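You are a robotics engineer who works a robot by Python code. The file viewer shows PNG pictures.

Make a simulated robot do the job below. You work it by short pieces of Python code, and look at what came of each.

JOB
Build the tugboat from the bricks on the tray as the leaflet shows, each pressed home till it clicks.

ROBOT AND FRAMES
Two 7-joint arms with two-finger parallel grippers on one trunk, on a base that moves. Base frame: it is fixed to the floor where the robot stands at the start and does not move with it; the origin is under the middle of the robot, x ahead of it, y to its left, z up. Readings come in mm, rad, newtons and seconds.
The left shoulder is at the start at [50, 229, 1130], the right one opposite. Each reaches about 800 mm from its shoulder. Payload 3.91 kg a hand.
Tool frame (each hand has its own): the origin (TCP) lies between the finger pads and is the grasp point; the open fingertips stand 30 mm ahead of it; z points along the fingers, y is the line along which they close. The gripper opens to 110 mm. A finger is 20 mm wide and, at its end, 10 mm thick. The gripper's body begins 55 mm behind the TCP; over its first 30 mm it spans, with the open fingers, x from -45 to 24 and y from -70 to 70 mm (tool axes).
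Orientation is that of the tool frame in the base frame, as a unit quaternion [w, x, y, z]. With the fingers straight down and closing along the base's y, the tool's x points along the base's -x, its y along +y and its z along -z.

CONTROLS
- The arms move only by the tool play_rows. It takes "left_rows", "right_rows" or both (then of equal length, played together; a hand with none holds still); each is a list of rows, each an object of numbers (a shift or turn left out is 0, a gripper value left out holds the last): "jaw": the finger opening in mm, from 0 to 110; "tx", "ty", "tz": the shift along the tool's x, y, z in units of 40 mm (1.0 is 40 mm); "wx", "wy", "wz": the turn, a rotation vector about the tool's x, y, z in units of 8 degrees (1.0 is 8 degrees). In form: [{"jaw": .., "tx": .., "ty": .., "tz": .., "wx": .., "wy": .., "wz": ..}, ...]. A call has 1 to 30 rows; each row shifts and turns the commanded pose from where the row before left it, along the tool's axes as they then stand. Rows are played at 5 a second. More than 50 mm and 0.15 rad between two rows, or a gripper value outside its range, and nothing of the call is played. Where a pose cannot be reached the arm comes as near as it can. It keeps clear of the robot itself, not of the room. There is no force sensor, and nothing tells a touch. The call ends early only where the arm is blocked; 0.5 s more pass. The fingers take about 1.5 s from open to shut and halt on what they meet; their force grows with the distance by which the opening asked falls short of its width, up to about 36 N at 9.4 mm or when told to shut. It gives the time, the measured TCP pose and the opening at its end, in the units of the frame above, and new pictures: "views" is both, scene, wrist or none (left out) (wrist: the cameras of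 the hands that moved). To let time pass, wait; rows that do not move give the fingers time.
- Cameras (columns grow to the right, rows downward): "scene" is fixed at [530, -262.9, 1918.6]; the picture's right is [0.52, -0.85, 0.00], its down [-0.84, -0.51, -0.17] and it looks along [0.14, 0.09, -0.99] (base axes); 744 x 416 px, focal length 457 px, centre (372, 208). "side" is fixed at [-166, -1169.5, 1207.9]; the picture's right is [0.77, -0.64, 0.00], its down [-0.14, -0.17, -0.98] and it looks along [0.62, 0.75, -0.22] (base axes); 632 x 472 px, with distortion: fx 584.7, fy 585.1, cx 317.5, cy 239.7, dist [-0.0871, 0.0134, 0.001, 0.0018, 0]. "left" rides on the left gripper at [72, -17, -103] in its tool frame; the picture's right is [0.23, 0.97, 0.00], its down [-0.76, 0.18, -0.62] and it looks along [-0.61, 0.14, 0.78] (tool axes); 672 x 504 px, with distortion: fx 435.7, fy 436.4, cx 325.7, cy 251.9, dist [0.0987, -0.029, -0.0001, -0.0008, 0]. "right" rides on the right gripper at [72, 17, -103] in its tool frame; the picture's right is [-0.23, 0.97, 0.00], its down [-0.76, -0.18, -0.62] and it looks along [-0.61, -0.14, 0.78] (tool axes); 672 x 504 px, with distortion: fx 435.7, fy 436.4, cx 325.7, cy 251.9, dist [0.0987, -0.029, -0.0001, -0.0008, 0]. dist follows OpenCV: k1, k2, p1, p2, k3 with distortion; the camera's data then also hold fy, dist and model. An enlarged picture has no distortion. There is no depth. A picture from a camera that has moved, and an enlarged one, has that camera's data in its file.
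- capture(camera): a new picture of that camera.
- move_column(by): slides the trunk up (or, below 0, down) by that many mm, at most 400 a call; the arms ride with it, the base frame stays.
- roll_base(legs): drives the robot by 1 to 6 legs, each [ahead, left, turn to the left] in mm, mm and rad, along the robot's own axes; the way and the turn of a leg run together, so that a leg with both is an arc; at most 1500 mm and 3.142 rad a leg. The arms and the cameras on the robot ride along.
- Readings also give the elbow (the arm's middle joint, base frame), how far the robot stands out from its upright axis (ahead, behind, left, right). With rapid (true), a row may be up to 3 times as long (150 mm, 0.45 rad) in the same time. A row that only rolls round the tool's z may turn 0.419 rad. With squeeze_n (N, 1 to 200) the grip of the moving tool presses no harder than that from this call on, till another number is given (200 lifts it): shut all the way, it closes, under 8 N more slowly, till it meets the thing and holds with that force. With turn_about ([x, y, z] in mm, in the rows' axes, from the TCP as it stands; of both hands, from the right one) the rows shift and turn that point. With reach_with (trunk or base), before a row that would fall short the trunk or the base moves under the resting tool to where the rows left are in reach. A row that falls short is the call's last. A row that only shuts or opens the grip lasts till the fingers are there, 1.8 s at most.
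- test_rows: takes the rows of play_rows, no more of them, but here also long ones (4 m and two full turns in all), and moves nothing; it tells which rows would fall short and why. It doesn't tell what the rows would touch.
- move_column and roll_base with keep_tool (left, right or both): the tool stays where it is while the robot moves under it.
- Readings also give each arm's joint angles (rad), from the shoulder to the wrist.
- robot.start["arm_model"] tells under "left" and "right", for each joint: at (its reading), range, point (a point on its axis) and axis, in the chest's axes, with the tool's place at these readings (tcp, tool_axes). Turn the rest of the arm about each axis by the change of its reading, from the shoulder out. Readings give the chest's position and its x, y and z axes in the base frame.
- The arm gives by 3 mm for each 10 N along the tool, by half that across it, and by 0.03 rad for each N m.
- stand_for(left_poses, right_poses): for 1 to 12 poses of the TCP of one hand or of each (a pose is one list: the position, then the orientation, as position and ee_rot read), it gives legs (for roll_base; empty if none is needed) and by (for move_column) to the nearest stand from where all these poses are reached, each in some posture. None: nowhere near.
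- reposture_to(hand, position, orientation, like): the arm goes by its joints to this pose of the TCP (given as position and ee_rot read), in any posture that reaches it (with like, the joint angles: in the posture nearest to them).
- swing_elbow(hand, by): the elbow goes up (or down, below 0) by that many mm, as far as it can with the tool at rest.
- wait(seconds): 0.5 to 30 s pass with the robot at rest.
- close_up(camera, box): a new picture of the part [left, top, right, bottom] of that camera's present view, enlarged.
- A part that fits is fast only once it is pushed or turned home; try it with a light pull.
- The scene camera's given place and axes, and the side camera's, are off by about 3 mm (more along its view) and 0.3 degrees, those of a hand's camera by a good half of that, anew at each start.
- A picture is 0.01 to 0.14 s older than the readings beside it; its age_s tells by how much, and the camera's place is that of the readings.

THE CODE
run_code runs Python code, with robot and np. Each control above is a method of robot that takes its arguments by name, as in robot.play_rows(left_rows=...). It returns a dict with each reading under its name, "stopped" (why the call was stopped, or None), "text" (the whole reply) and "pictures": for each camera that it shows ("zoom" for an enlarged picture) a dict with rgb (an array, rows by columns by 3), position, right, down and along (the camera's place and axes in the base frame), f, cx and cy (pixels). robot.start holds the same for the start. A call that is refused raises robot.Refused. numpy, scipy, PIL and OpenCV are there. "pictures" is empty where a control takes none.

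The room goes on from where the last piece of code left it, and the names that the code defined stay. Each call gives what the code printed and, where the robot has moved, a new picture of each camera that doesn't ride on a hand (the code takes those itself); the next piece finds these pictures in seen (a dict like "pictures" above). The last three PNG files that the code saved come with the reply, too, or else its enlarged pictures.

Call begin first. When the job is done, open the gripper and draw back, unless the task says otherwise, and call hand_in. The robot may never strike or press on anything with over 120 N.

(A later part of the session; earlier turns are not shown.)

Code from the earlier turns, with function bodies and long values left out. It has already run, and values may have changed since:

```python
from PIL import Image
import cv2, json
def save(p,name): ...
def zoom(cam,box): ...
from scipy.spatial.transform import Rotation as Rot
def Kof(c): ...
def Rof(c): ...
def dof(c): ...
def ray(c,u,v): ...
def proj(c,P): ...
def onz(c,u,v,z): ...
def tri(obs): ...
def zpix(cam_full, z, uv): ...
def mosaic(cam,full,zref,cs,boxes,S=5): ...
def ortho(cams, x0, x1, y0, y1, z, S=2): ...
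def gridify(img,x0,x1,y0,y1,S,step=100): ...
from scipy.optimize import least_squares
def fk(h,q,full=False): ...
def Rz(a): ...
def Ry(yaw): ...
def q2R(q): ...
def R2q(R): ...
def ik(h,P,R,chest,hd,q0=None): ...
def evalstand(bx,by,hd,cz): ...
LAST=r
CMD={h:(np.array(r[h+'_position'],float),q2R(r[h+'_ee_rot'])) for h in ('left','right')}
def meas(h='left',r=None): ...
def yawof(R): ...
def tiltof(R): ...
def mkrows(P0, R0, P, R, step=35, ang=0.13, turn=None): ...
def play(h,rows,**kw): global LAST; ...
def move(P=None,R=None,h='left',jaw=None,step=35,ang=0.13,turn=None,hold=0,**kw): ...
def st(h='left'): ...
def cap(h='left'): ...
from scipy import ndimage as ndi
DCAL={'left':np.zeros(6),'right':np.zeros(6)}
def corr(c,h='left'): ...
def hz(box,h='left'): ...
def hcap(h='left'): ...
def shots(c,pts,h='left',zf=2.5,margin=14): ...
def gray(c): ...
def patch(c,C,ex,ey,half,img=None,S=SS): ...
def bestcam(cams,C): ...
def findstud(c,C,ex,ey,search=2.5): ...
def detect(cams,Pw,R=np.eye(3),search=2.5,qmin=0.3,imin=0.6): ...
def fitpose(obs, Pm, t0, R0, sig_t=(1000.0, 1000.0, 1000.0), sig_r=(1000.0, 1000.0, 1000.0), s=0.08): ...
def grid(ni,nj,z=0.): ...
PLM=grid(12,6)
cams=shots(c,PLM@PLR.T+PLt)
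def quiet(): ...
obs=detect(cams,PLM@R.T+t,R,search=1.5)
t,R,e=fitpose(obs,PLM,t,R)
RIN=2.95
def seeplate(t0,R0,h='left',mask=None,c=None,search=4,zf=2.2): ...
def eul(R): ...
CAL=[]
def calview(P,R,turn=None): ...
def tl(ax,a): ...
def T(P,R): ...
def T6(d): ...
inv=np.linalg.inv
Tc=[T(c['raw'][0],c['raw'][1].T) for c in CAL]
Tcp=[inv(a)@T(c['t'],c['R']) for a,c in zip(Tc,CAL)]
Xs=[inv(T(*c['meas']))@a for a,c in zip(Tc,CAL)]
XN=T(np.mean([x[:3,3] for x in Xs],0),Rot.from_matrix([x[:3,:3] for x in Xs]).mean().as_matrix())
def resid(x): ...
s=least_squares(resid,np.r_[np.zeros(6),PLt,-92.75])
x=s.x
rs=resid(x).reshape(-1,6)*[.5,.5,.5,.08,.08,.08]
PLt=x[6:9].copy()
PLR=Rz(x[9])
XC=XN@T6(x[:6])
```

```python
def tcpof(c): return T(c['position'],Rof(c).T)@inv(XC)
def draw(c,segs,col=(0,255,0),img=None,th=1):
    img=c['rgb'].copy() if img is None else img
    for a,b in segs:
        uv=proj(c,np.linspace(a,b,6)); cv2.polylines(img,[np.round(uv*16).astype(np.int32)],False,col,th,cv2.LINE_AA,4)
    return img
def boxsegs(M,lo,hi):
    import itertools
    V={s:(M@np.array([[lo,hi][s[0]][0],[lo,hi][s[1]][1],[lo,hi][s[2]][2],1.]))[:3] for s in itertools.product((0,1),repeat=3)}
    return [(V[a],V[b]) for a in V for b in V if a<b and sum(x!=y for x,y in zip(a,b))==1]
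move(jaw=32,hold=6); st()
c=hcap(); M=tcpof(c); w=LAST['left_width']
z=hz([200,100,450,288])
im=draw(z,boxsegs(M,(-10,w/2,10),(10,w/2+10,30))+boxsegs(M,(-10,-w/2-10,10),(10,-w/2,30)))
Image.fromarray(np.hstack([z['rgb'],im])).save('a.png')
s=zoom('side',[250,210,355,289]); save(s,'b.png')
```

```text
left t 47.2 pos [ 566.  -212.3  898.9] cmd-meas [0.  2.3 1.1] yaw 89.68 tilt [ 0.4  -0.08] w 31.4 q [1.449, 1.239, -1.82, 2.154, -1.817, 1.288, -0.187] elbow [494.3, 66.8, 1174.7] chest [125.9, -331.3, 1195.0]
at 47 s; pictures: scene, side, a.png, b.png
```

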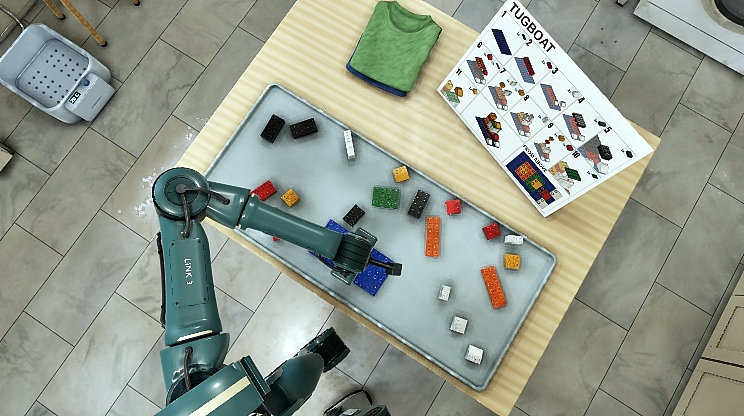

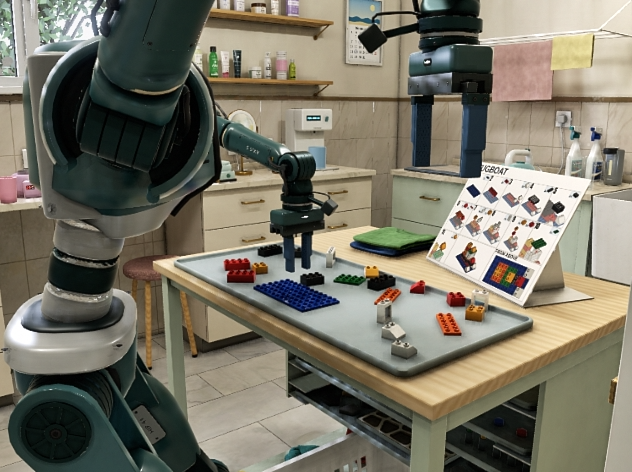

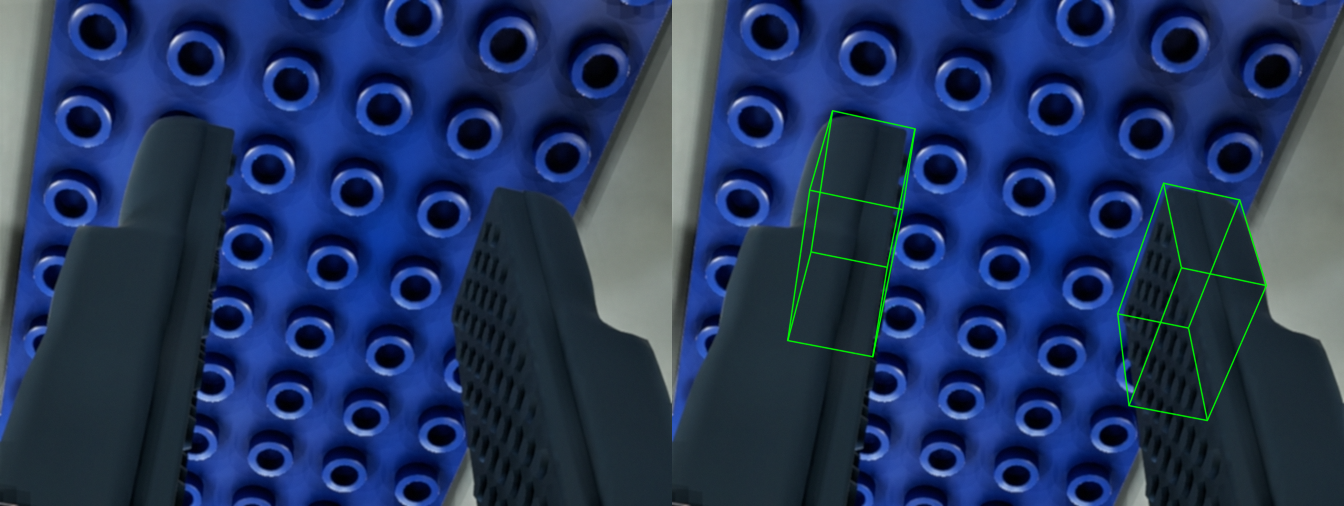

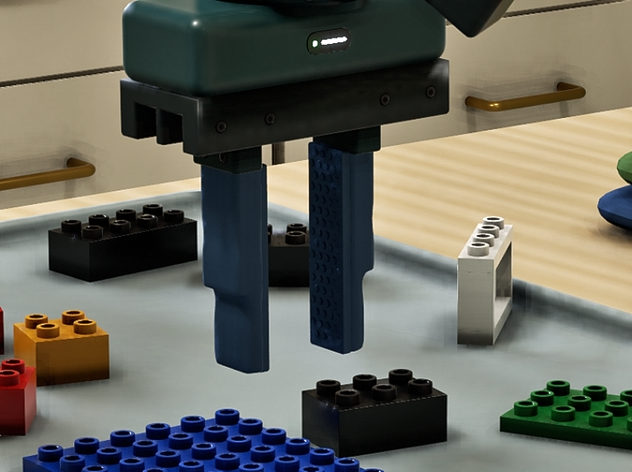

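```python
HS=4.5; HB=19.2; HP=6.4
def mk(ni,nj,h,slope=False):
    S=grid(ni,nj)
    if slope: S=S[S[:,0]<0]
    return dict(ni=ni,nj=nj,h=h,slope=slope,S=S)
MOD={'redA':mk(4,2,HB),'redB':mk(4,2,HB),'ws1':mk(2,2,HB,True),'ws2':mk(2,2,HB,True),'blk1':mk(2,4,HB),'blk2':mk(2,4,HB),'blk3':mk(2,4,HB),'blk23':mk(3,2,HB),
'or1':mk(6,2,HP),'or2':mk(6,2,HP),'rslope':mk(2,2,HB,True),'win4':mk(1,4,2*HB),'yel1':mk(2,2,HB),'yel2':mk(2,2,HB),'red22':mk(2,2,HB),'winA':mk(2,1,2*HB),'winB':mk(2,1,2*HB),'green':mk(3,4,HP),'yslope':mk(2,2,HB,True),'plate':mk(12,6,HP)}
def modsegs(n,t,R):
    m=MOD[n]; a=m['ni']*8-.1; b=m['nj']*8-.1; top=-HS; bot=-HS-m['h']; M=T(t,R)
    if not m['slope']: return boxsegs(M,(-a,-b,bot),(a,b,top))
    prof=[(-a,bot),(-a,top),(0,top),(a,bot+LIP),(a,bot)]; sg=[]
    for k,p in enumerate(prof):
        q=prof[(k+1)%5]; sg.append(((p[0],-b,p[1]),(p[0],b,p[1])))
        for y in (-b,b): sg.append(((p[0],y,p[1]),(q[0],y,q[1])))
    return [(R@np.array(u)+t,R@np.array(v)+t) for u,v in sg]
LIP=3.4
def rings(n,t,R):
    th=np.linspace(0,2*np.pi,13); sg=[]
    for s in MOD[n]['S']:
        p=(s+RIN*np.c_[np.cos(th),np.sin(th),0*th])@R.T+t; sg+=list(zip(p[:-1],p[1:]))
    return sg
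def show(z,items,name='a.png',both=False):
    im=z['rgb'].copy()
    for k,(n,t,R) in enumerate(items):
        im=draw(z,modsegs(n,t,R)+(rings(n,t,R) if n!='plate' else []),[(0,255,0),(255,255,0),(0,255,255)][k%3],im)
    Image.fromarray(np.hstack([z['rgb'],im]) if both else im).save(name)
def around(c,pts,h='left',pad=10,zmax=6):
    uv=proj(c,pts); lo=uv.min(0)-pad; hi=uv.max(0)+pad; ce=(lo+hi)/2; w=max(hi[0]-lo[0],(hi[1]-lo[1])*4/3,672/zmax); w=min(w,672)
    x=np.clip(ce[0]-w/2,0,672-w); y=np.clip(ce[1]-w*3/8,0,504-w*.75)
    return hz([x,y,x+w,y+w*.75],h)
def corners(n,t,R): return np.array([p for s in modsegs(n,t,R) for p in s])
def coarse(cam,n,t,R,rng=10,arng=8):
    # best shift and turn of the stud pattern in the stud plane
    S=5; half=max(MOD[n]['ni'],MOD[n]['nj'])*8+rng+8
    p=patch(cam,t,R[:,0],R[:,1],half,S=S); ps=ndi.gaussian_filter(p,1.0); gy,gx=np.gradient(ps); m=np.hypot(gx,gy); nn=m+np.percentile(m,80)+1e-4
    a=np.arange(-20,21)/S; X,Y=np.meshgrid(a,a); Rr=np.hypot(X,Y)+1e-9; W=np.exp(-(Rr-RIN)**2/(2*0.3**2)); W/=W.sum()
    sc=cv2.filter2D((gx/nn).astype(np.float32),-1,(W*X/Rr).astype(np.float32))+cv2.filter2D((gy/nn).astype(np.float32),-1,(W*Y/Rr).astype(np.float32))
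    sc=ndi.maximum_filter(sc,3); o=(len(p)-1)//2; k=int(rng*S); best=(-9,)
    for ang in np.arange(-arng,arng+.01,1.):
        Q=np.round(MOD[n]['S']@Rz(ang).T*S).astype(int)
        tot=sum(sc[o+q[1]-k:o+q[1]+k+1,o+q[0]-k:o+q[0]+k+1] for q in Q)/len(Q)
        iy,ix=np.unravel_index(tot.argmax(),tot.shape)
        if tot.max()>best[0]: best=(tot.max(),ang,(ix-k)/S,(iy-k)/S)
    return t+R@np.array([best[2],best[3],0]),R@Rz(best[1]),best
move([555,-60,900],Ry(142.4),jaw=60)
move([538,-23,885],Ry(142.4),hold=2); st()
c=hcap(); t0=np.array([538,-23,815.4+12.8]); R0=Rz(142.4+180)
z=around(c,corners('redA',t0,R0),pad=30)
t1,R1,b=coarse(z,'redA',t0,R0,rng=7.5); print(b)
obs=detect([z],MOD['redA']['S']@R1.T+t1,R1,search=1.5); t2,R2,e=fitpose(obs,MOD['redA']['S'],t1,R1); print(len(obs),t2,eul(R2),e.round(2))
show(z,[('redA',t2,R2)],both=True)
```

```text
left t 50.1 pos [538.8 -23.9 883.2] cmd-meas [-0.8  0.9  1.8] yaw 142.08 tilt [ 0.33 -0.11] w 59.4 q [1.33, 1.845, -1.813, 2.175, -1.801, 1.141, 0.141] elbow [335.3, 157.4, 1199.2] chest [124.7, -331.6, 1190.3]
(np.float32(0.103463896), np.float64(3.0), np.float64(5.6), np.float64(3.6))
1 [545.06271596 -23.45252408 828.11259061] [-3.45e+01  4.00e-02 -1.00e-02] [0.]
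at 50 s; pictures: scene, side, a.png
```

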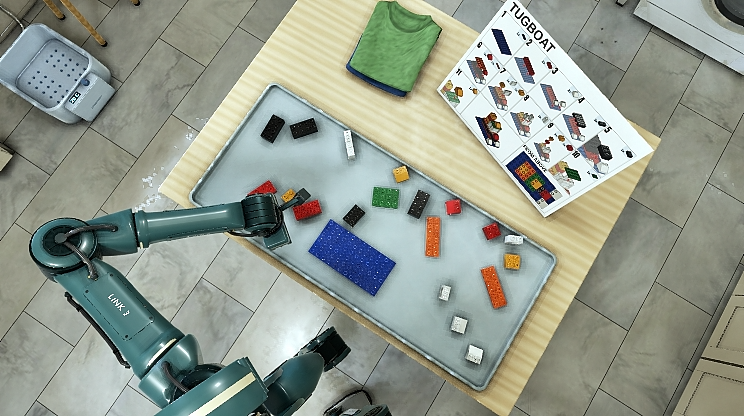

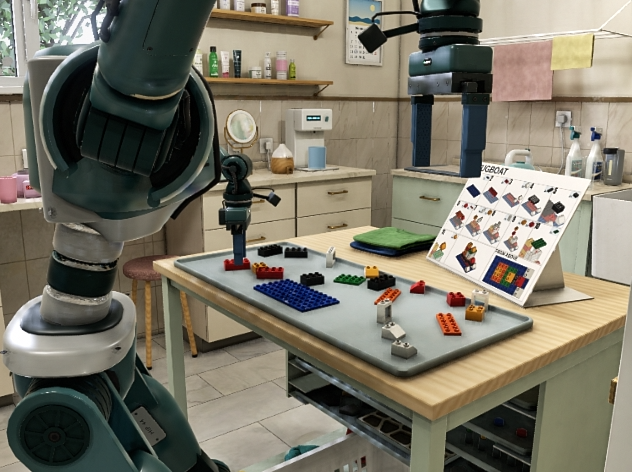

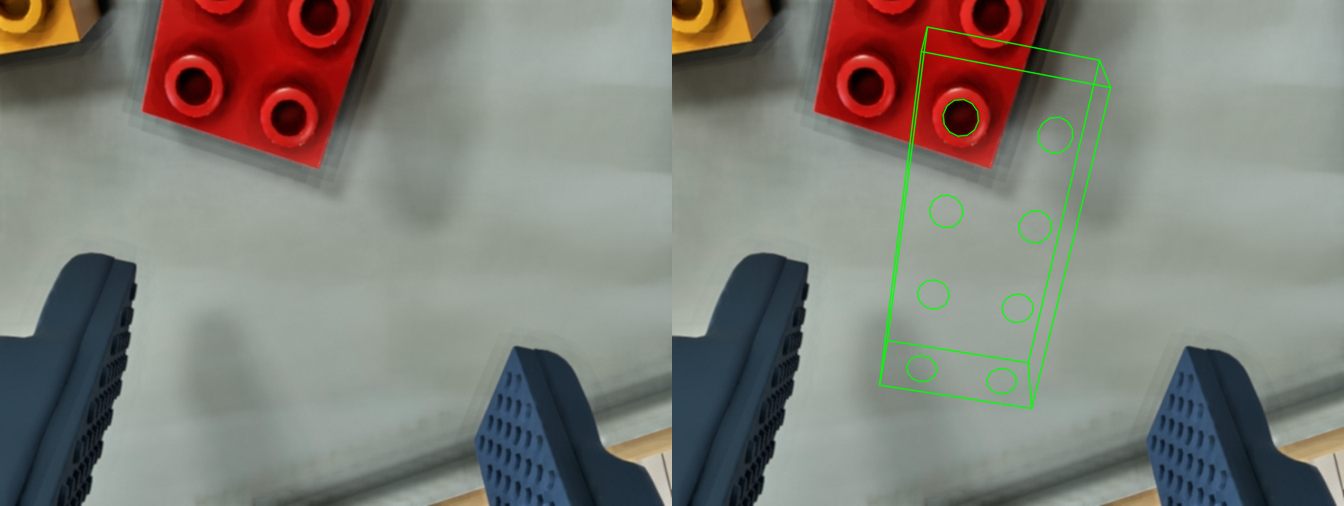

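```python
move([575,-45,930],Ry(142.4),hold=2); st()
c=hcap(); save(c,'a.png')
zs=[zoom('scene',[x,y,x+160,y+90]) for x in (170,290,410) for y in (70,130,190,250,310)]
O=ortho(zs,400,900,-700,250,815,1.5)
Image.fromarray(gridify(O,400,900,-700,250,1.5)).save('b.png')
```

```text
left t 51.5 pos [575.4 -43.1 928.8] cmd-meas [-0.4 -1.9  1.2] yaw 142.08 tilt [ 0.33 -0.11] w 59.4 q [1.389, 1.761, -1.669, 2.126, -1.693, 1.314, 0.147] elbow [359.6, 153.4, 1194.6] chest [124.5, -331.5, 1190.3]
at 52 s; pictures: scene, side, a.png, b.png
```

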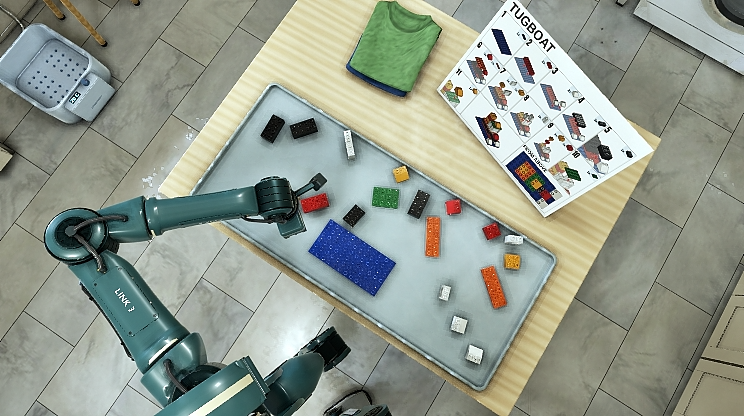

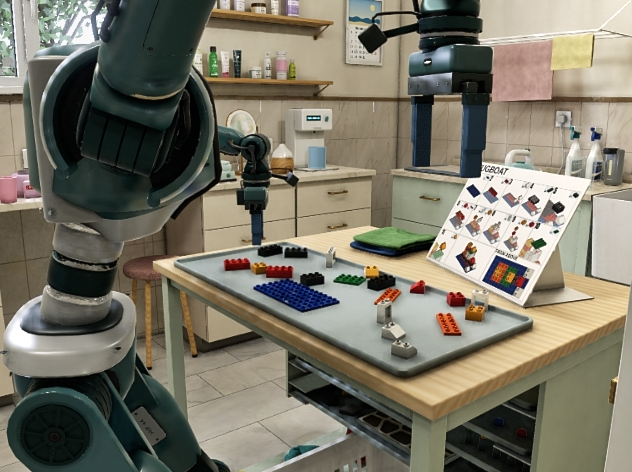

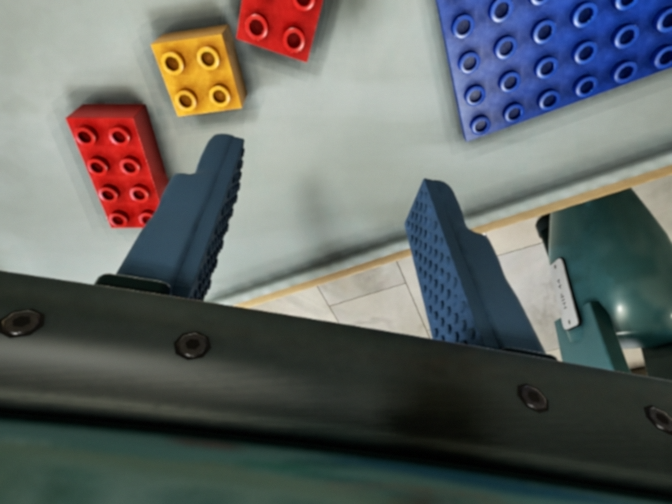

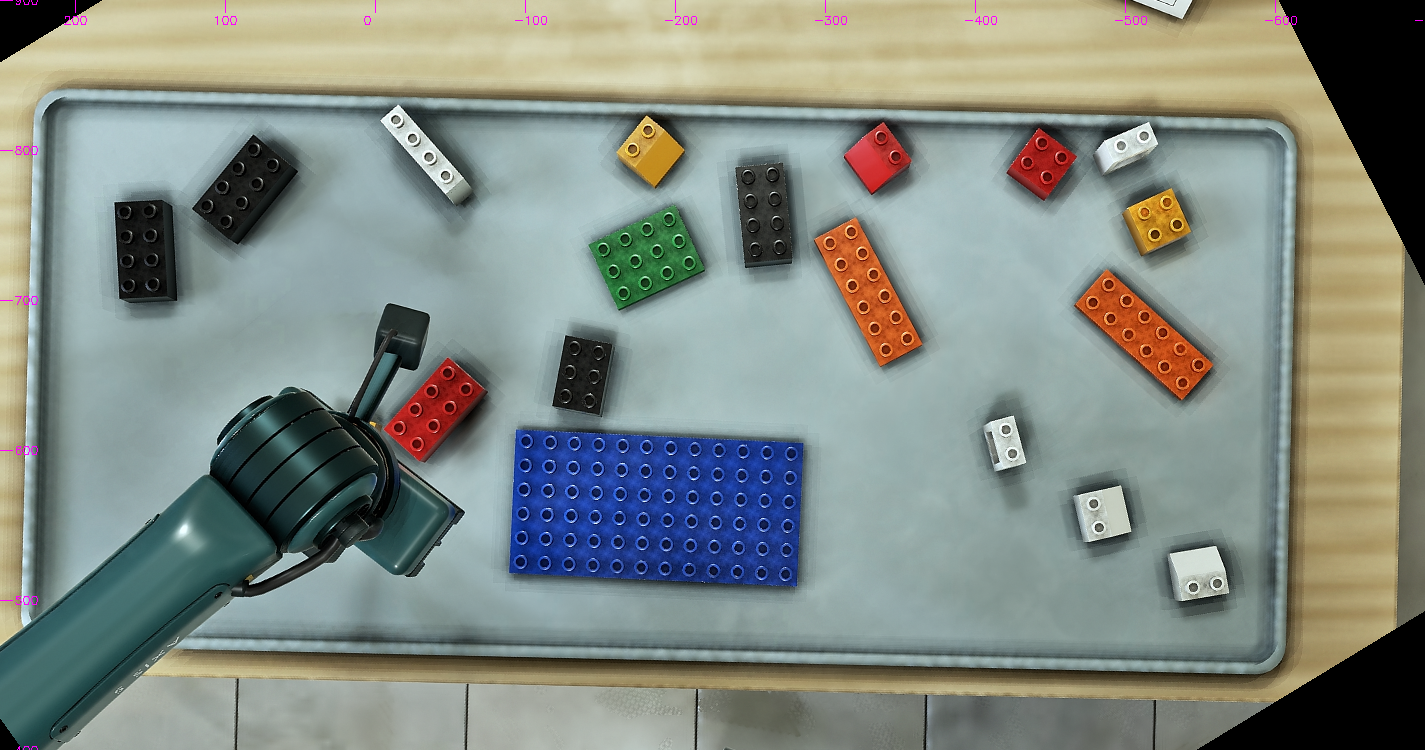

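```python
LAST=robot.wait(seconds=2)
OFF=np.array([6,-9.5])
ZT=815.4-HS-HP  # tray floor
def lookpiece(n,t0,R0,rng=8,name='a.png',free=False,pad=25,sz=0.6):
    c=hcap(); z=around(c,corners(n,t0,R0),pad=pad); S=MOD[n]['S']
    t1,R1,b=coarse(z,n,t0,R0,rng=rng)
    obs=detect([z],S@R1.T+t1,R1,search=1.5)
    if len(obs)<2: show(z,[(n,t1,R1)],name,True); raise RuntimeError('studs not found %s'%(b,))
    t2,R2,e=fitpose(obs,S,t1,R1,(20,20,20 if free else sz),(3,3,10) if free else (0.1,0.1,10))
    print(n,'score %.2f'%b[0],'studs',len(obs),'/',len(S),t2.round(2),eul(R2),'err',e.max().round(2))
    if name: show(z,[(n,t2,R2)],name)
    return t2,R2,z
move([634,-50,885],Ry(142.4),hold=2); st()
t,R,z=lookpiece('redA',np.array([634,-50,ZT+HB+HS]),Rz(-38),free=True)
show(z,[('redA',t,R)],both=True)
```

```text
left t 54.7 pos [635.6 -50.2 883.7] cmd-meas [-1.6  0.2  1.3] yaw 142.08 tilt [ 0.36 -0.  ] w 59.4 q [1.328, 1.555, -1.707, 1.859, -1.689, 1.206, 0.094] elbow [420.0, 127.8, 1183.7] chest [124.3, -331.5, 1190.3]
redA score 0.70 studs 8 / 8 [631.84 -51.62 827.73] [-41.71   0.14  -0.  ] err 0.06
at 55 s; pictures: scene, side, a.png
```

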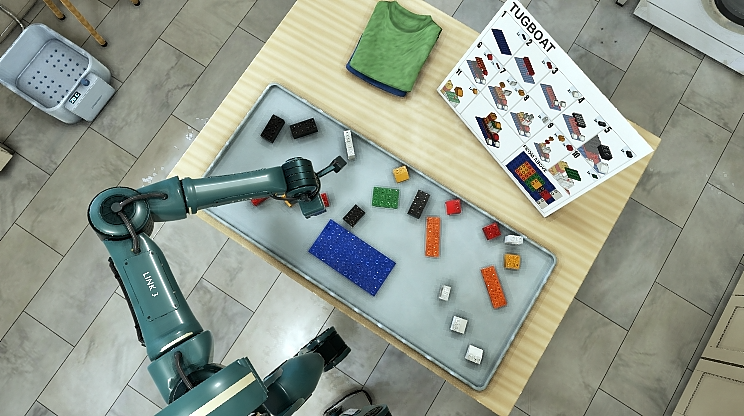

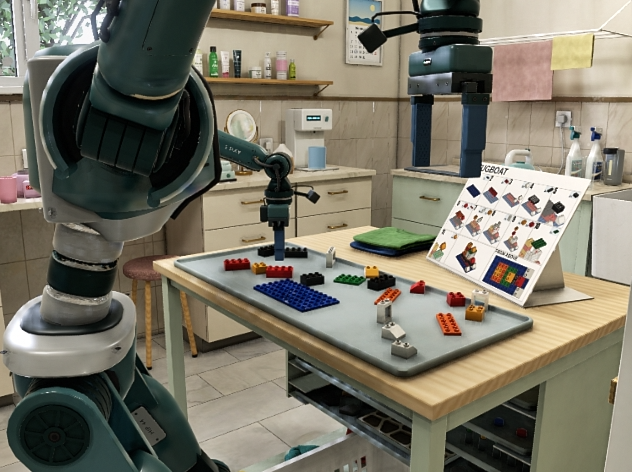

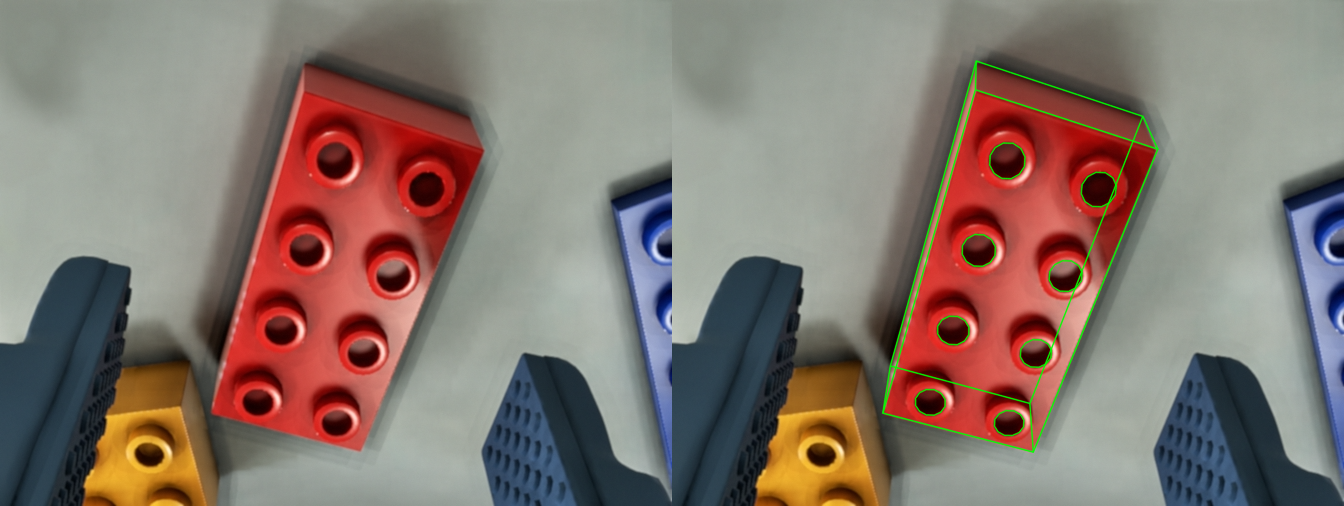

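```python
BIAS=np.array([0,0,1.2])
def pyaw(R): return float(np.degrees(np.arctan2(R[1,0],R[0,0])))
def jaw(w,h='left',**kw):
    return play(h,[dict(jaw=float(w))],**kw)
def inhand(n,G,name='a.png',rng=3,sig_t=(3,1,1),sig_r=(2,2,3),both=False):
    # G: expected piece pose in the tool frame
    c=hcap(); M=tcpof(c); W=M@G; S=MOD[n]['S']
    z=around(c,corners(n,W[:3,3],W[:3,:3]),pad=12); M=tcpof(z); W=M@G
    t1,R1,b=coarse(z,n,W[:3,3],W[:3,:3],rng=rng,arng=3)
    obs=detect([z],S@R1.T+t1,R1,search=1.5)
    Mi=inv(M)
    for o in obs: o['o']=Mi[:3,:3]@o['o']+Mi[:3,3]; o['d']=Mi[:3,:3]@o['d']
    t,R,e=fitpose(obs,S,G[:3,3],G[:3,:3],sig_t,sig_r,s=0.04)
    Gn=T(t,R); W=M@Gn
    print(n,'in hand: studs',len(obs),'t',t.round(2),'turn from expected',np.degrees(Rot.from_matrix(R@G[:3,:3].T).as_rotvec()).round(2),'shift',(t-G[:3,3]).round(2),'err',e.max().round(2))
    if name: show(z,[(n,W[:3,3],W[:3,:3])],name,both)
    return Gn
yaw=pyaw(R)+180; tipz=7.5
Pg=np.array([t[0],t[1],ZT+tipz+30])
move(Pg+[0,0,25]+BIAS,Ry(yaw),jaw=46,hold=2)
move(Pg+BIAS,step=12,hold=2); st()
G0=inv(T(Pg,Ry(yaw)))@T([t[0],t[1],ZT+HB+HS],Rz(pyaw(R)))
G1=inhand('redA',G0,'a.png',sig_t=(3,3,3))
jaw(18); st()
G2=inhand('redA',G1,None,sig_t=(3,3,3))
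move(Pg+[0,0,45],step=15,hold=2); st()
G=inhand('redA',G2,'b.png',sig_t=(3,3,3),both=True)
```

```text
left t 56.4 pos [632.5 -51.3 842.2] cmd-meas [-0.66 -0.32  1.  ] yaw 138.16 tilt [ 0.11 -0.04] w 45.6 q [1.248, 1.501, -1.752, 1.81, -1.726, 1.087, 0.049] elbow [430.7, 120.9, 1175.0] chest [124.6, -331.6, 1190.3]
redA in hand: studs 8 t [-0.1   0.64 14.63] turn from expected [-0.2  -0.52 -0.11] shift [-0.1   0.64  0.83] err 0.06
left t 57.2 pos [632.4 -51.3 842. ] cmd-meas [-0.56 -0.32  1.2 ] yaw 138.16 tilt [ 0.11 -0.04] w 30.2 q [1.248, 1.501, -1.752, 1.81, -1.726, 1.087, 0.051] elbow [430.7, 120.9, 1175.0] chest [124.6, -331.6, 1190.3]
redA in hand: studs 8 t [-1.000e-01  1.000e-02  1.447e+01] turn from expected [ 0.32 -0.14  0.03] shift [-0.01 -0.62 -0.16] err 0.07
left t 58.3 pos [632.9 -50.8 886.7] cmd-meas [-1.06 -0.82  0.3 ] yaw 138.16 tilt [ 0.21 -0.08] w 30.2 q [1.304, 1.56, -1.674, 1.871, -1.689, 1.215, 0.033] elbow [414.5, 127.6, 1178.8] chest [124.7, -331.6, 1190.3]
redA in hand: studs 8 t [-1.000e-01  1.000e-02  1.446e+01] turn from expected [-0.13  0.   -0.01] shift [ 0.   -0.01 -0.01] err 0.08
at 58 s; pictures: scene, side, a.png, b.png
```

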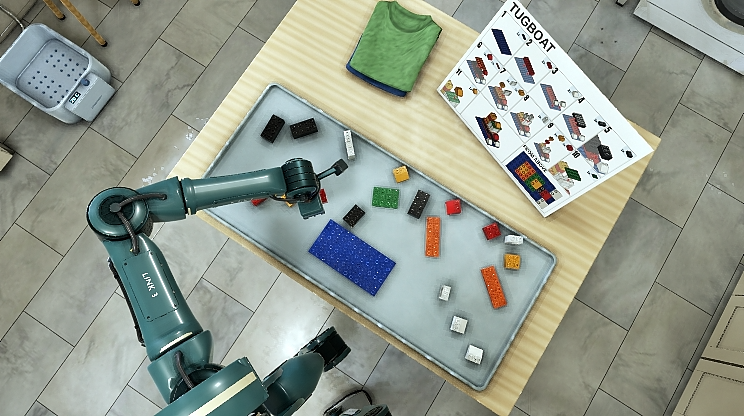

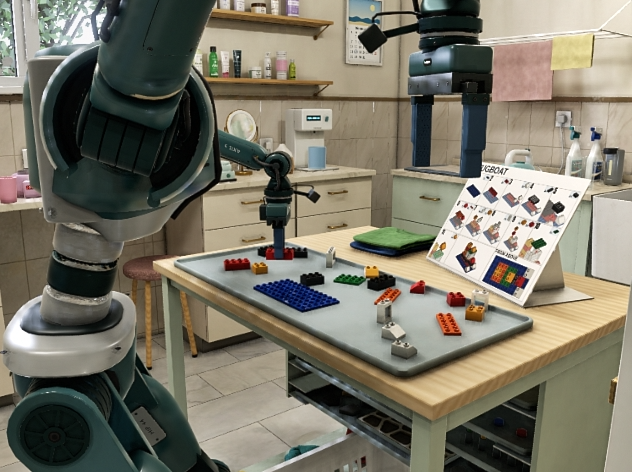

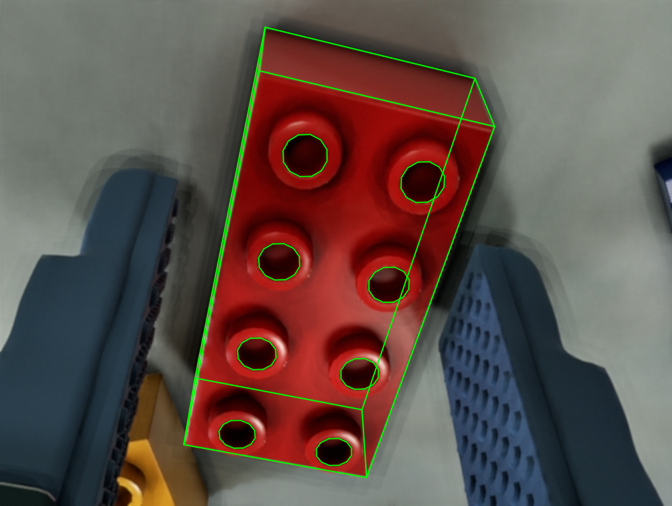

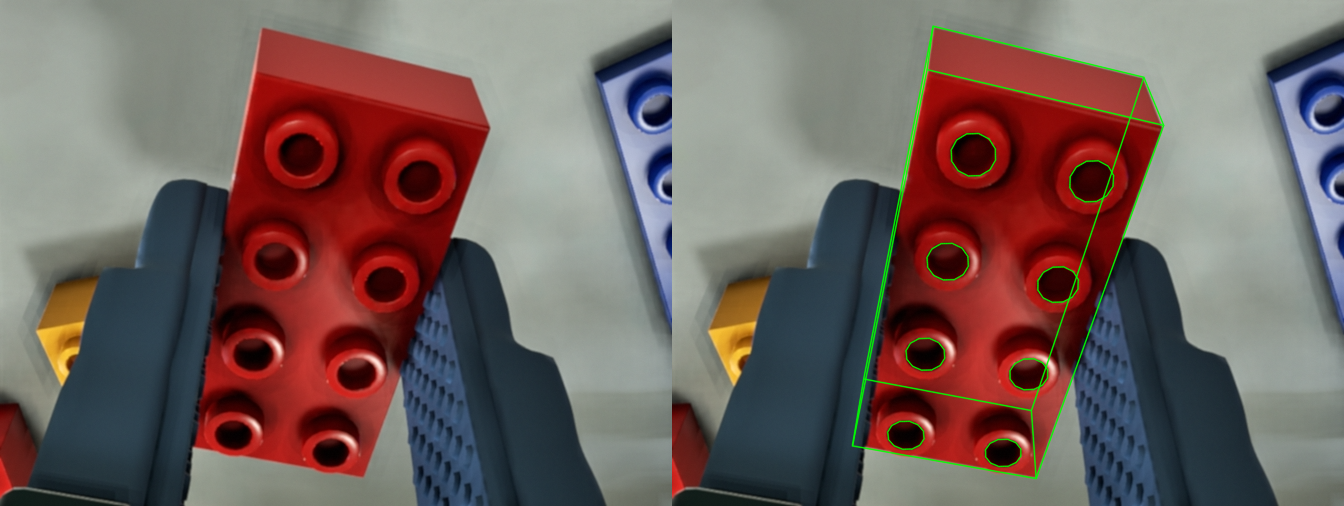

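```python
def tg(i0,j0,n,base):  # first stud indices, height of underside above the plate's top
    m=MOD[n]; return T([(i0+m['ni']/2-6)*16,(j0+m['nj']/2-3)*16,base+m['h']],np.eye(3))
DK=2*HB+HP
TG={'redA':tg(2,2,'redA',0),'redB':tg(6,2,'redB',0),'ws1':tg(10,0,'ws1',0),'ws2':tg(10,4,'ws2',0),
'blk1':tg(2,1,'blk1',HB),'blk2':tg(4,1,'blk2',HB),'blk3':tg(6,1,'blk3',HB),'blk23':tg(8,2,'blk23',HB),
'or1':tg(2,3,'or1',2*HB),'or2':tg(2,1,'or2',2*HB),'rslope':tg(9,2,'rslope',2*HB),
'win4':tg(7,1,'win4',DK),'yel1':tg(2,2,'yel1',DK),'winA':tg(5,4,'winA',DK),'winB':tg(5,1,'winB',DK),
'red22':tg(2,2,'red22',DK+HB),'yel2':tg(2,2,'yel2',DK+2*HB),'green':tg(5,1,'green',DK+2*HB),'yslope':tg(6,2,'yslope',DK+2*HB+HP)}
PLACED=[]; PL=T(PLt,PLR)
def pbox(n,W,m=0.):
    d=MOD[n]; return (W,np.array([-d['ni']*8-m,-d['nj']*8-m,-HS-d['h']]),np.array([d['ni']*8+m,d['nj']*8+m,-0.5]))
def gripboxes(M,w):
    return [(M,np.array([-10,w/2,-60]),np.array([10,w/2+11,30])),(M,np.array([-10,-w/2-11,-60]),np.array([10,-w/2,30])),
            (M,np.array([-11,w/2,-60]),np.array([11,w/2+16,1])),(M,np.array([-11,-w/2-16,-60]),np.array([11,-w/2,1])),(M,np.array([-45,-75,-90]),np.array([17,75,-55]))]
def hidden(o,P,boxes):
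    hid=np.zeros(len(P),bool)
    for W,lo,hi in boxes:
        Wi=inv(W); a=Wi[:3,:3]@o+Wi[:3,3]; b=P@Wi[:3,:3].T+Wi[:3,3]; d=b-a; d=np.where(abs(d)<1e-9,1e-9,d)
        t1=(lo-a)/d; t2=(hi-a)/d; tn=np.minimum(t1,t2).max(1); tf=np.maximum(t1,t2).min(1)
        hid|=(tn<tf)&(tn<1)&(tf>0)
    return hid
def visible(c,P,boxes):
    v=np.ones(len(P),bool)
    for d in [(0,0),(4,0),(-4,0),(0,4),(0,-4)]: v&=~hidden(c['position'],P+[d[0],d[1],0],boxes)
    uv=proj(c,P); return v&(uv[:,0]>8)&(uv[:,0]<664)&(uv[:,1]>8)&(uv[:,1]<380)
def xf(M,P): return P@M[:3,:3].T+M[:3,3]
def measplate(held=None,search=4,extra=True,c=None):
    c=c or hcap(); M=tcpof(c)
    boxes=gripboxes(M,LAST['left_width'])+[pbox(n,PL@TG[n]) for n in PLACED]
    if held: boxes.append(pbox(held[0],M@held[1],0.5))
    Pm=np.vstack([PLM]+([xf(TG[n],MOD[n]['S']) for n in PLACED] if extra else []))
    Pm=Pm[visible(c,xf(PL,Pm),boxes)]
    cams=shots(c,xf(PL,Pm),'left',2.2)
    # all shots in the frame of the first picture
    for z in cams:
        for k in ('position','right','down','along'): z[k]=c[k]
    t,R=PL[:3,3],PL[:3,:3]
    for s in (search,1.0):
        obs=detect(cams,Pm@R.T+t,R,search=s,qmin=0.45,imin=0.7)
        t,R,e=fitpose(obs,Pm,t,R,(20,20,20),(3,3,5))
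    return dict(W=T(t,R),M=M,n=len(obs),nv=len(Pm),e=e,c=c,cams=cams)
def v6(E): return np.r_[E[:3,3],np.degrees(Rot.from_matrix(E[:3,:3]).as_rotvec())]
def under(n): return T([0,0,-HS-MOD[n]['h']],np.eye(3))
def rel(n,G,tag=''):
    m=measplate((n,G)); 
    E=inv(m['W']@TG[n]@under(n))@m['M']@G@under(n)   # underside centre of the piece relative to its seat
    true=PL@inv(m['W'])@m['M']; F=(true[2,3]-(CMD['left'][0][2]-BIAS[2]))/0.3
    print(tag,'rel',v6(E).round(2),'studs %d/%d err %.2f'%(m['n'],m['nv'],np.median(m['e'])),'plate',(m['W'][:3,3]-PL[:3,3]).round(1),'dyaw %.2f'%(pyaw(m['W'])-pyaw(PL)),'F~%.0f'%F)
    m['E']=E; m['F']=F
    return m
def toolfor(n,G,dz): return PL@T([0,0,dz],np.eye(3))@TG[n]@inv(G)
def correct(n,G,m,dz,gain=1.0,step=10,rot=True):
    # shift the command so that the piece comes dz above its seat
    want=m['W']@T([0,0,dz],np.eye(3))@TG[n]@inv(G); cur=m['M']
    dP=want[:3,3]-cur[:3,3]; rv=Rot.from_matrix(want[:3,:3]@cur[:3,:3].T).as_rotvec()
    if not rot:
        U=G@under(n); dP=(want@U)[:3,3]-(cur@U)[:3,3]; rv=rv*0
    P0,R0=CMD['left']; move(P0+dP*[gain,gain,1],Rot.from_rotvec(rv*gain).as_matrix()@R0,step=step,hold=2)
np.set_printoptions(suppress=True,linewidth=160)
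n='redA'; W=toolfor(n,G,30)
move([CMD['left'][0][0],CMD['left'][0][1],W[2,3]+15]); move(W[:3,3]+[0,0,15],W[:3,:3]); move(W[:3,3]+BIAS,hold=2)
m=rel(n,G); correct(n,G,m,9)
m=rel(n,G); correct(n,G,m,7)
m=rel(n,G); G=inhand(n,G,None); st()
z=hz([150,10,510,280]); show(z,[(n,(m['M']@G)[:3,3],(m['M']@G)[:3,:3]),('plate',m['W'][:3,3],m['W'][:3,:3])])
s=zoom('side',[245,250,350,329]); save(s,'b.png')
```

```text
rel [-0.28  0.86 30.08  0.17 -0.02 -0.25] studs 13/13 err 0.03 plate [1.2 1.3 0.8] dyaw 0.10 F~0
 rel [ 1.01  0.11  9.27  0.22 -0.04 -0.2 ] studs 14/14 err 0.04 plate [ 0.2 -1.1  0.9] dyaw -0.03 F~1
 rel [-0.66 -0.14  7.01 -0.23 -0.34  0.29] studs 14/14 err 0.04 plate [ 0.3 -0.2 -0.1] dyaw 0.05 F~1
redA in hand: studs 8 t [-0.07 -0.02 14.2 ] turn from expected [ 0.07  0.36 -0.03] shift [ 0.03 -0.03 -0.26] err 0.1
left t 63.3 pos [ 569.5 -165.6  855.6] cmd-meas [-1.64  0.86  1.31] yaw 87.65 tilt [-0.26 -0.72] w 30.2 q [1.185, 1.353, -1.681, 2.1, -1.894, 1.19, -0.374] elbow [463.5, 93.0, 1161.6] chest [126.3, -330.9, 1193.9]
at 63 s; pictures: scene, side, a.png, b.png
```

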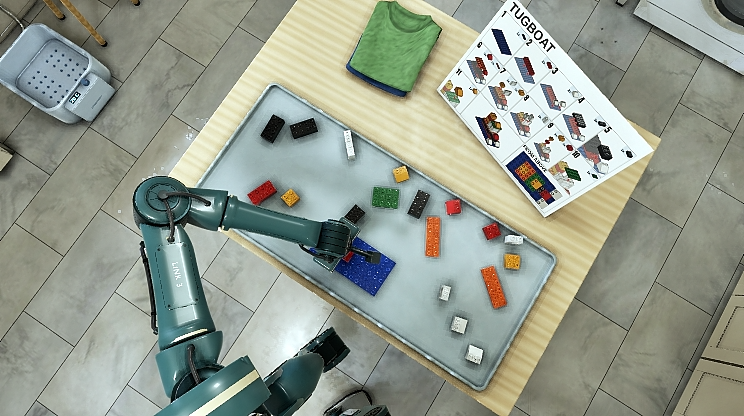

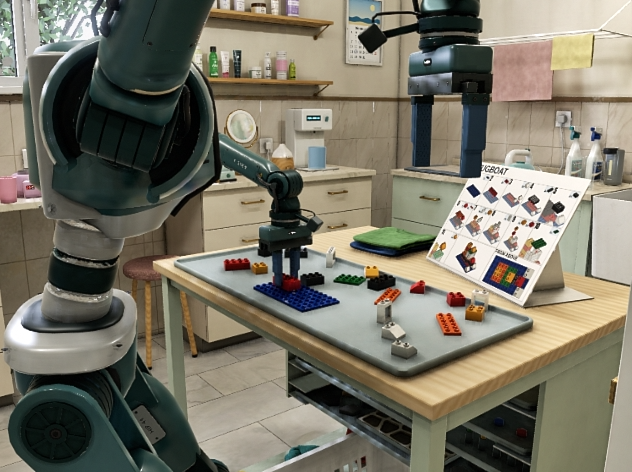

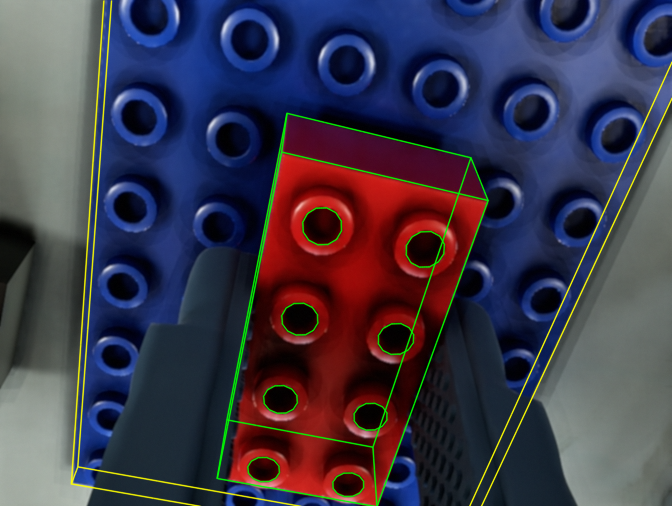

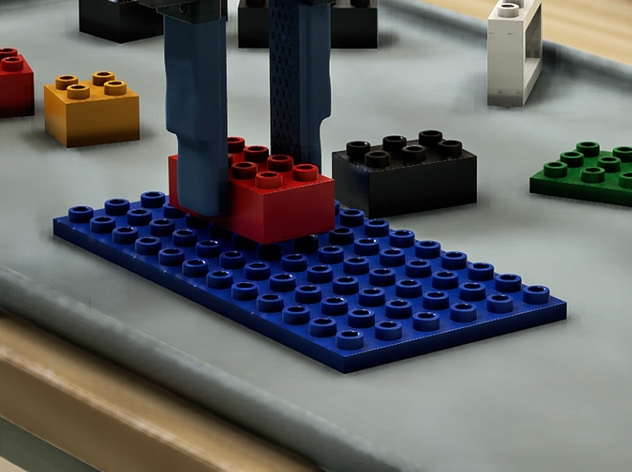

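```python
def faces(n,gap=0.1,hs=None):
    m=MOD[n]; hs=HS if hs is None else hs; a=m['ni']*8-gap; b=m['nj']*8-gap; top=-hs; bot=-hs-m['h']
    prof=[(-a,bot),(-a,top),(0,top),(a,bot+LIP),(a,bot)] if m['slope'] else [(-a,bot),(-a,top),(a,top),(a,bot)]
    K=len(prof); E=[]; nr=[]
    for k in range(K):
        p=np.array(prof[k]);q=np.array(prof[(k+1)%K]); d=(q-p)/np.linalg.norm(q-p); nr.append(np.array([-d[1],0,d[0]]))
    for k in range(K):
        p=prof[k];q=prof[(k+1)%K]
        E.append((np.array([p[0],-b,p[1]]),np.array([p[0],b,p[1]]),nr[k-1],nr[k]))
        for y in (-1,1): E.append((np.array([p[0],y*b,p[1]]),np.array([q[0],y*b,q[1]]),nr[k],np.array([0,y,0.])))
    return E
def edgeobs(z,n,W,boxes=(),rng=0.7,sp=1.5):
    if 'lab' not in z: z['lab']=ndi.gaussian_filter(np.sqrt(z['rgb'].astype(np.float32)+4),(0.8,0.8,0))
    o=z['position']; out=[]; Wi=inv(W); om=xf(Wi,o[None])[0]; H,Wd=z['rgb'].shape[:2]
    studb=[(W,s+[-5.2,-5.2,-HS+.1],s+[5.2,5.2,0.3]) for s in MOD[n]['S']]
    for ei,(a,b,n1,n2) in enumerate(faces(n)):
        mid=(a+b)/2; v=(om-mid)/np.linalg.norm(om-mid); f1,f2=n1@v,n2@v
        if max(f1,f2)<0.12 or min(abs(f1),abs(f2))<0.04: continue
        Ln=np.linalg.norm(b-a); ss=np.arange(1.5,Ln-1.4,sp)/Ln
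        if len(ss)==0: continue
        P=xf(W,a+np.outer(ss,b-a)); ok=~hidden(o,P,list(boxes)+studb); e=W[:3,:3]@(b-a)/Ln
        for s_,p in zip(ss[ok],P[ok]):
            nn=np.cross(e,p-o); nn/=np.linalg.norm(nn); ds=np.arange(-rng,rng+1e-6,0.04)
            Q=p+ds[:,None,None]*nn+np.array([-.5,-.25,0,.25,.5])[None,:,None]*e; uv=proj(z,Q.reshape(-1,3))
            if uv.min()<2 or uv[:,0].max()>Wd-3 or uv[:,1].max()>H-3: continue
            val=np.stack([ndi.map_coordinates(z['lab'][...,k],[uv[:,1],uv[:,0]],order=1) for k in range(3)],1).reshape(len(ds),5,3).mean(1)
            g=np.linalg.norm(np.gradient(val,axis=0),axis=1)/0.04; k=g.argmax()
            if k<2 or k>len(ds)-3 or g[k]<2.0: continue
            w=g[k-2:k+3]-g[k-2:k+3].min()*0.9; dd=(ds[k-2:k+3]*w).sum()/w.sum()
            out.append(dict(ei=ei,s=s_,p=p+dd*nn,n=nn,d=dd,g=g[k],sil=f1*f2<0))
    return out
def fitall(z,n,W0,Wprior,boxes,sig_t,sig_r,shape=False,use_edges=True,verbose=False):
    # priors in the piece's axes around Wprior
    S=MOD[n]['S']; W=W0; o=z['position']
    so=detect([z],xf(W,S),W[:3,:3],search=1.2); ks=[q['k'] for q in so]; D=np.array([q['d'] for q in so]).reshape(-1,3)
    x=np.r_[v6(inv(Wprior)@W),0.1,HS]
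    def Wof(x): return Wprior@T(x[:3],Rot.from_rotvec(np.radians(x[3:6])).as_matrix())
    def parts(x,eo):
        Wx=Wof(x); rs=np.cross(xf(Wx,S[ks])-o,D).ravel()
        if not eo: return rs,np.zeros(0)
        F=faces(n,x[6],x[7]); P=xf(Wx,np.array([F[q['ei']][0]*(1-q['s'])+F[q['ei']][1]*q['s'] for q in eo]))
        return rs,((P-EP)*EN).sum(1)
    for it,rng in enumerate((None,0.7,0.4) if use_edges else (None,)):
        eo=[] if rng is None else edgeobs(z,n,Wof(x),boxes,rng)
        EP=np.array([q['p'] for q in eo]); EN=np.array([q['n'] for q in eo]); we=np.array([1. if q['sil'] else .5 for q in eo]); ws=np.ones(3*len(ks))
        for _ in range(3):
            def f(x):
                rs,re=parts(x,eo); return np.r_[rs*ws/0.05,re*we/0.15,x[:3]/np.array(sig_t),x[3:6]/np.array(sig_r),(x[6:]-[GAP,HS])/(1 if shape else 1e-3)]
            x=least_squares(f,x).x; rs,re=parts(x,eo)
            ws=1/np.sqrt(1+(rs/0.15)**2); we=np.array([1. if q['sil'] else .5 for q in eo])/np.sqrt(1+(re/0.1)**2)
    if verbose:
        for ei in sorted({q['ei'] for q in eo}):
            k=[i for i,q in enumerate(eo) if q['ei']==ei]; print('  edge',ei,len(k),eo[k[0]]['sil'],np.median(re[k]).round(2),np.std(re[k]).round(2))
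    return Wof(x),dict(x=x,ns=len(ks),ne=len(eo),es=np.abs(rs).max() if len(ks) else 0,ee=np.median(np.abs(re)) if len(re) else 0)
GAP=0.1
c=hcap(); M=tcpof(c); z=around(c,corners(n,(M@G)[:3,3],(M@G)[:3,:3]),pad=12); M=tcpof(z)
for sh in (False,True):
    W,i=fitall(z,n,M@G,M@G,gripboxes(M,29.5),(3,3,3),(2,2,2),shape=sh,verbose=True); print(i, v6(inv(M)@W@T([0,0,0],Rot.from_euler('x',180,degrees=True).as_matrix())).round(2))
m=rel(n,G); LAST=robot.wait(seconds=1.5); m=rel(n,G)
for k in range(3):
    correct(n,G,m,7,gain=0.7); m=rel(n,G)
quiet()
```

```text
edge 3 4 True -0.08 0.03
  edge 4 24 True 0.08 0.02
  edge 6 20 False -0.12 0.02
  edge 7 11 True -0.05 0.02
  edge 9 20 True 0.0 0.01
{'x': array([-0.07289722, -0.02486655, -0.09756914, -0.30987294,  0.1213868 ,  0.01725574,  0.09998072,  4.49997947]), 'ns': 8, 'ne': 79, 'es': np.float64(0.09635689294474759), 'ee': np.float64(0.0743578573827271)} [-0.14  0.   14.3  -0.25 -0.41 -0.14]
  edge 3 4 True 0.05 0.03
  edge 4 26 True 0.02 0.08
  edge 6 20 False -0.01 0.03
  edge 7 11 True -0.04 0.02
  edge 9 20 True 0.01 0.02
{'x': array([ 0.04605765,  0.0108379 ,  0.08371477, -0.04897737, -0.09523316,  0.02679069,  0.12925045,  4.14991511]), 'ns': 8, 'ne': 81, 'es': np.float64(0.0794686015341668), 'ee': np.float64(0.022503758924005704)} [-0.02 -0.03 14.12  0.01 -0.19 -0.15]
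 rel [-0.48 -0.08  7.27 -0.14 -0.71  0.32] studs 14/14 err 0.04 plate [ 0.3 -0.2 -0.1] dyaw 0.05 F~1
 rel [-0.5   0.07  7.36 -0.15 -0.64  0.33] studs 14/14 err 0.03 plate [ 0.3 -0.2 -0.1] dyaw 0.04 F~1
 rel [ 0.38  0.65  6.37 -0.06  0.23  0.28] studs 15/15 err 0.04 plate [1.3 0.2 0.4] dyaw -0.01 F~-1
 rel [-0.05 -0.8   6.16  0.02 -0.   -0.18] studs 14/14 err 0.05 plate [-0.4 -0.6  0.2] dyaw 0.06 F~-3
 rel [ 0.27  0.53  7.17 -0.03 -0.   -0.19] studs 14/14 err 0.04 plate [-0.8  0.1 -0.9] dyaw -0.06 F~-3
at 67 s; pictures: scene, side, q.png
```

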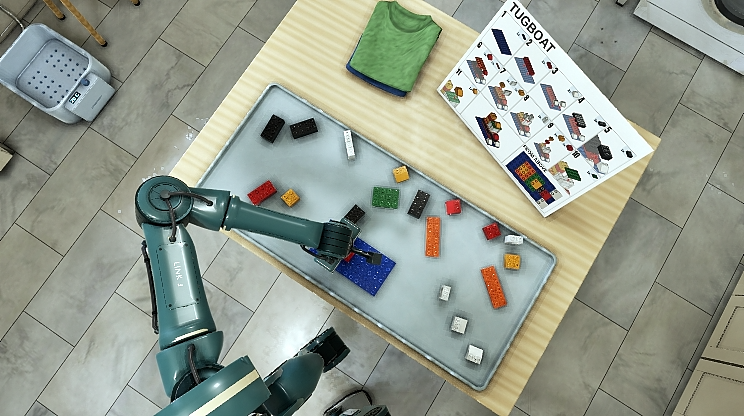

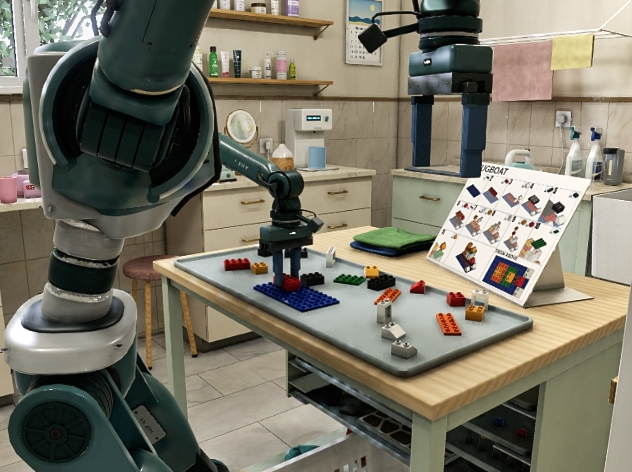

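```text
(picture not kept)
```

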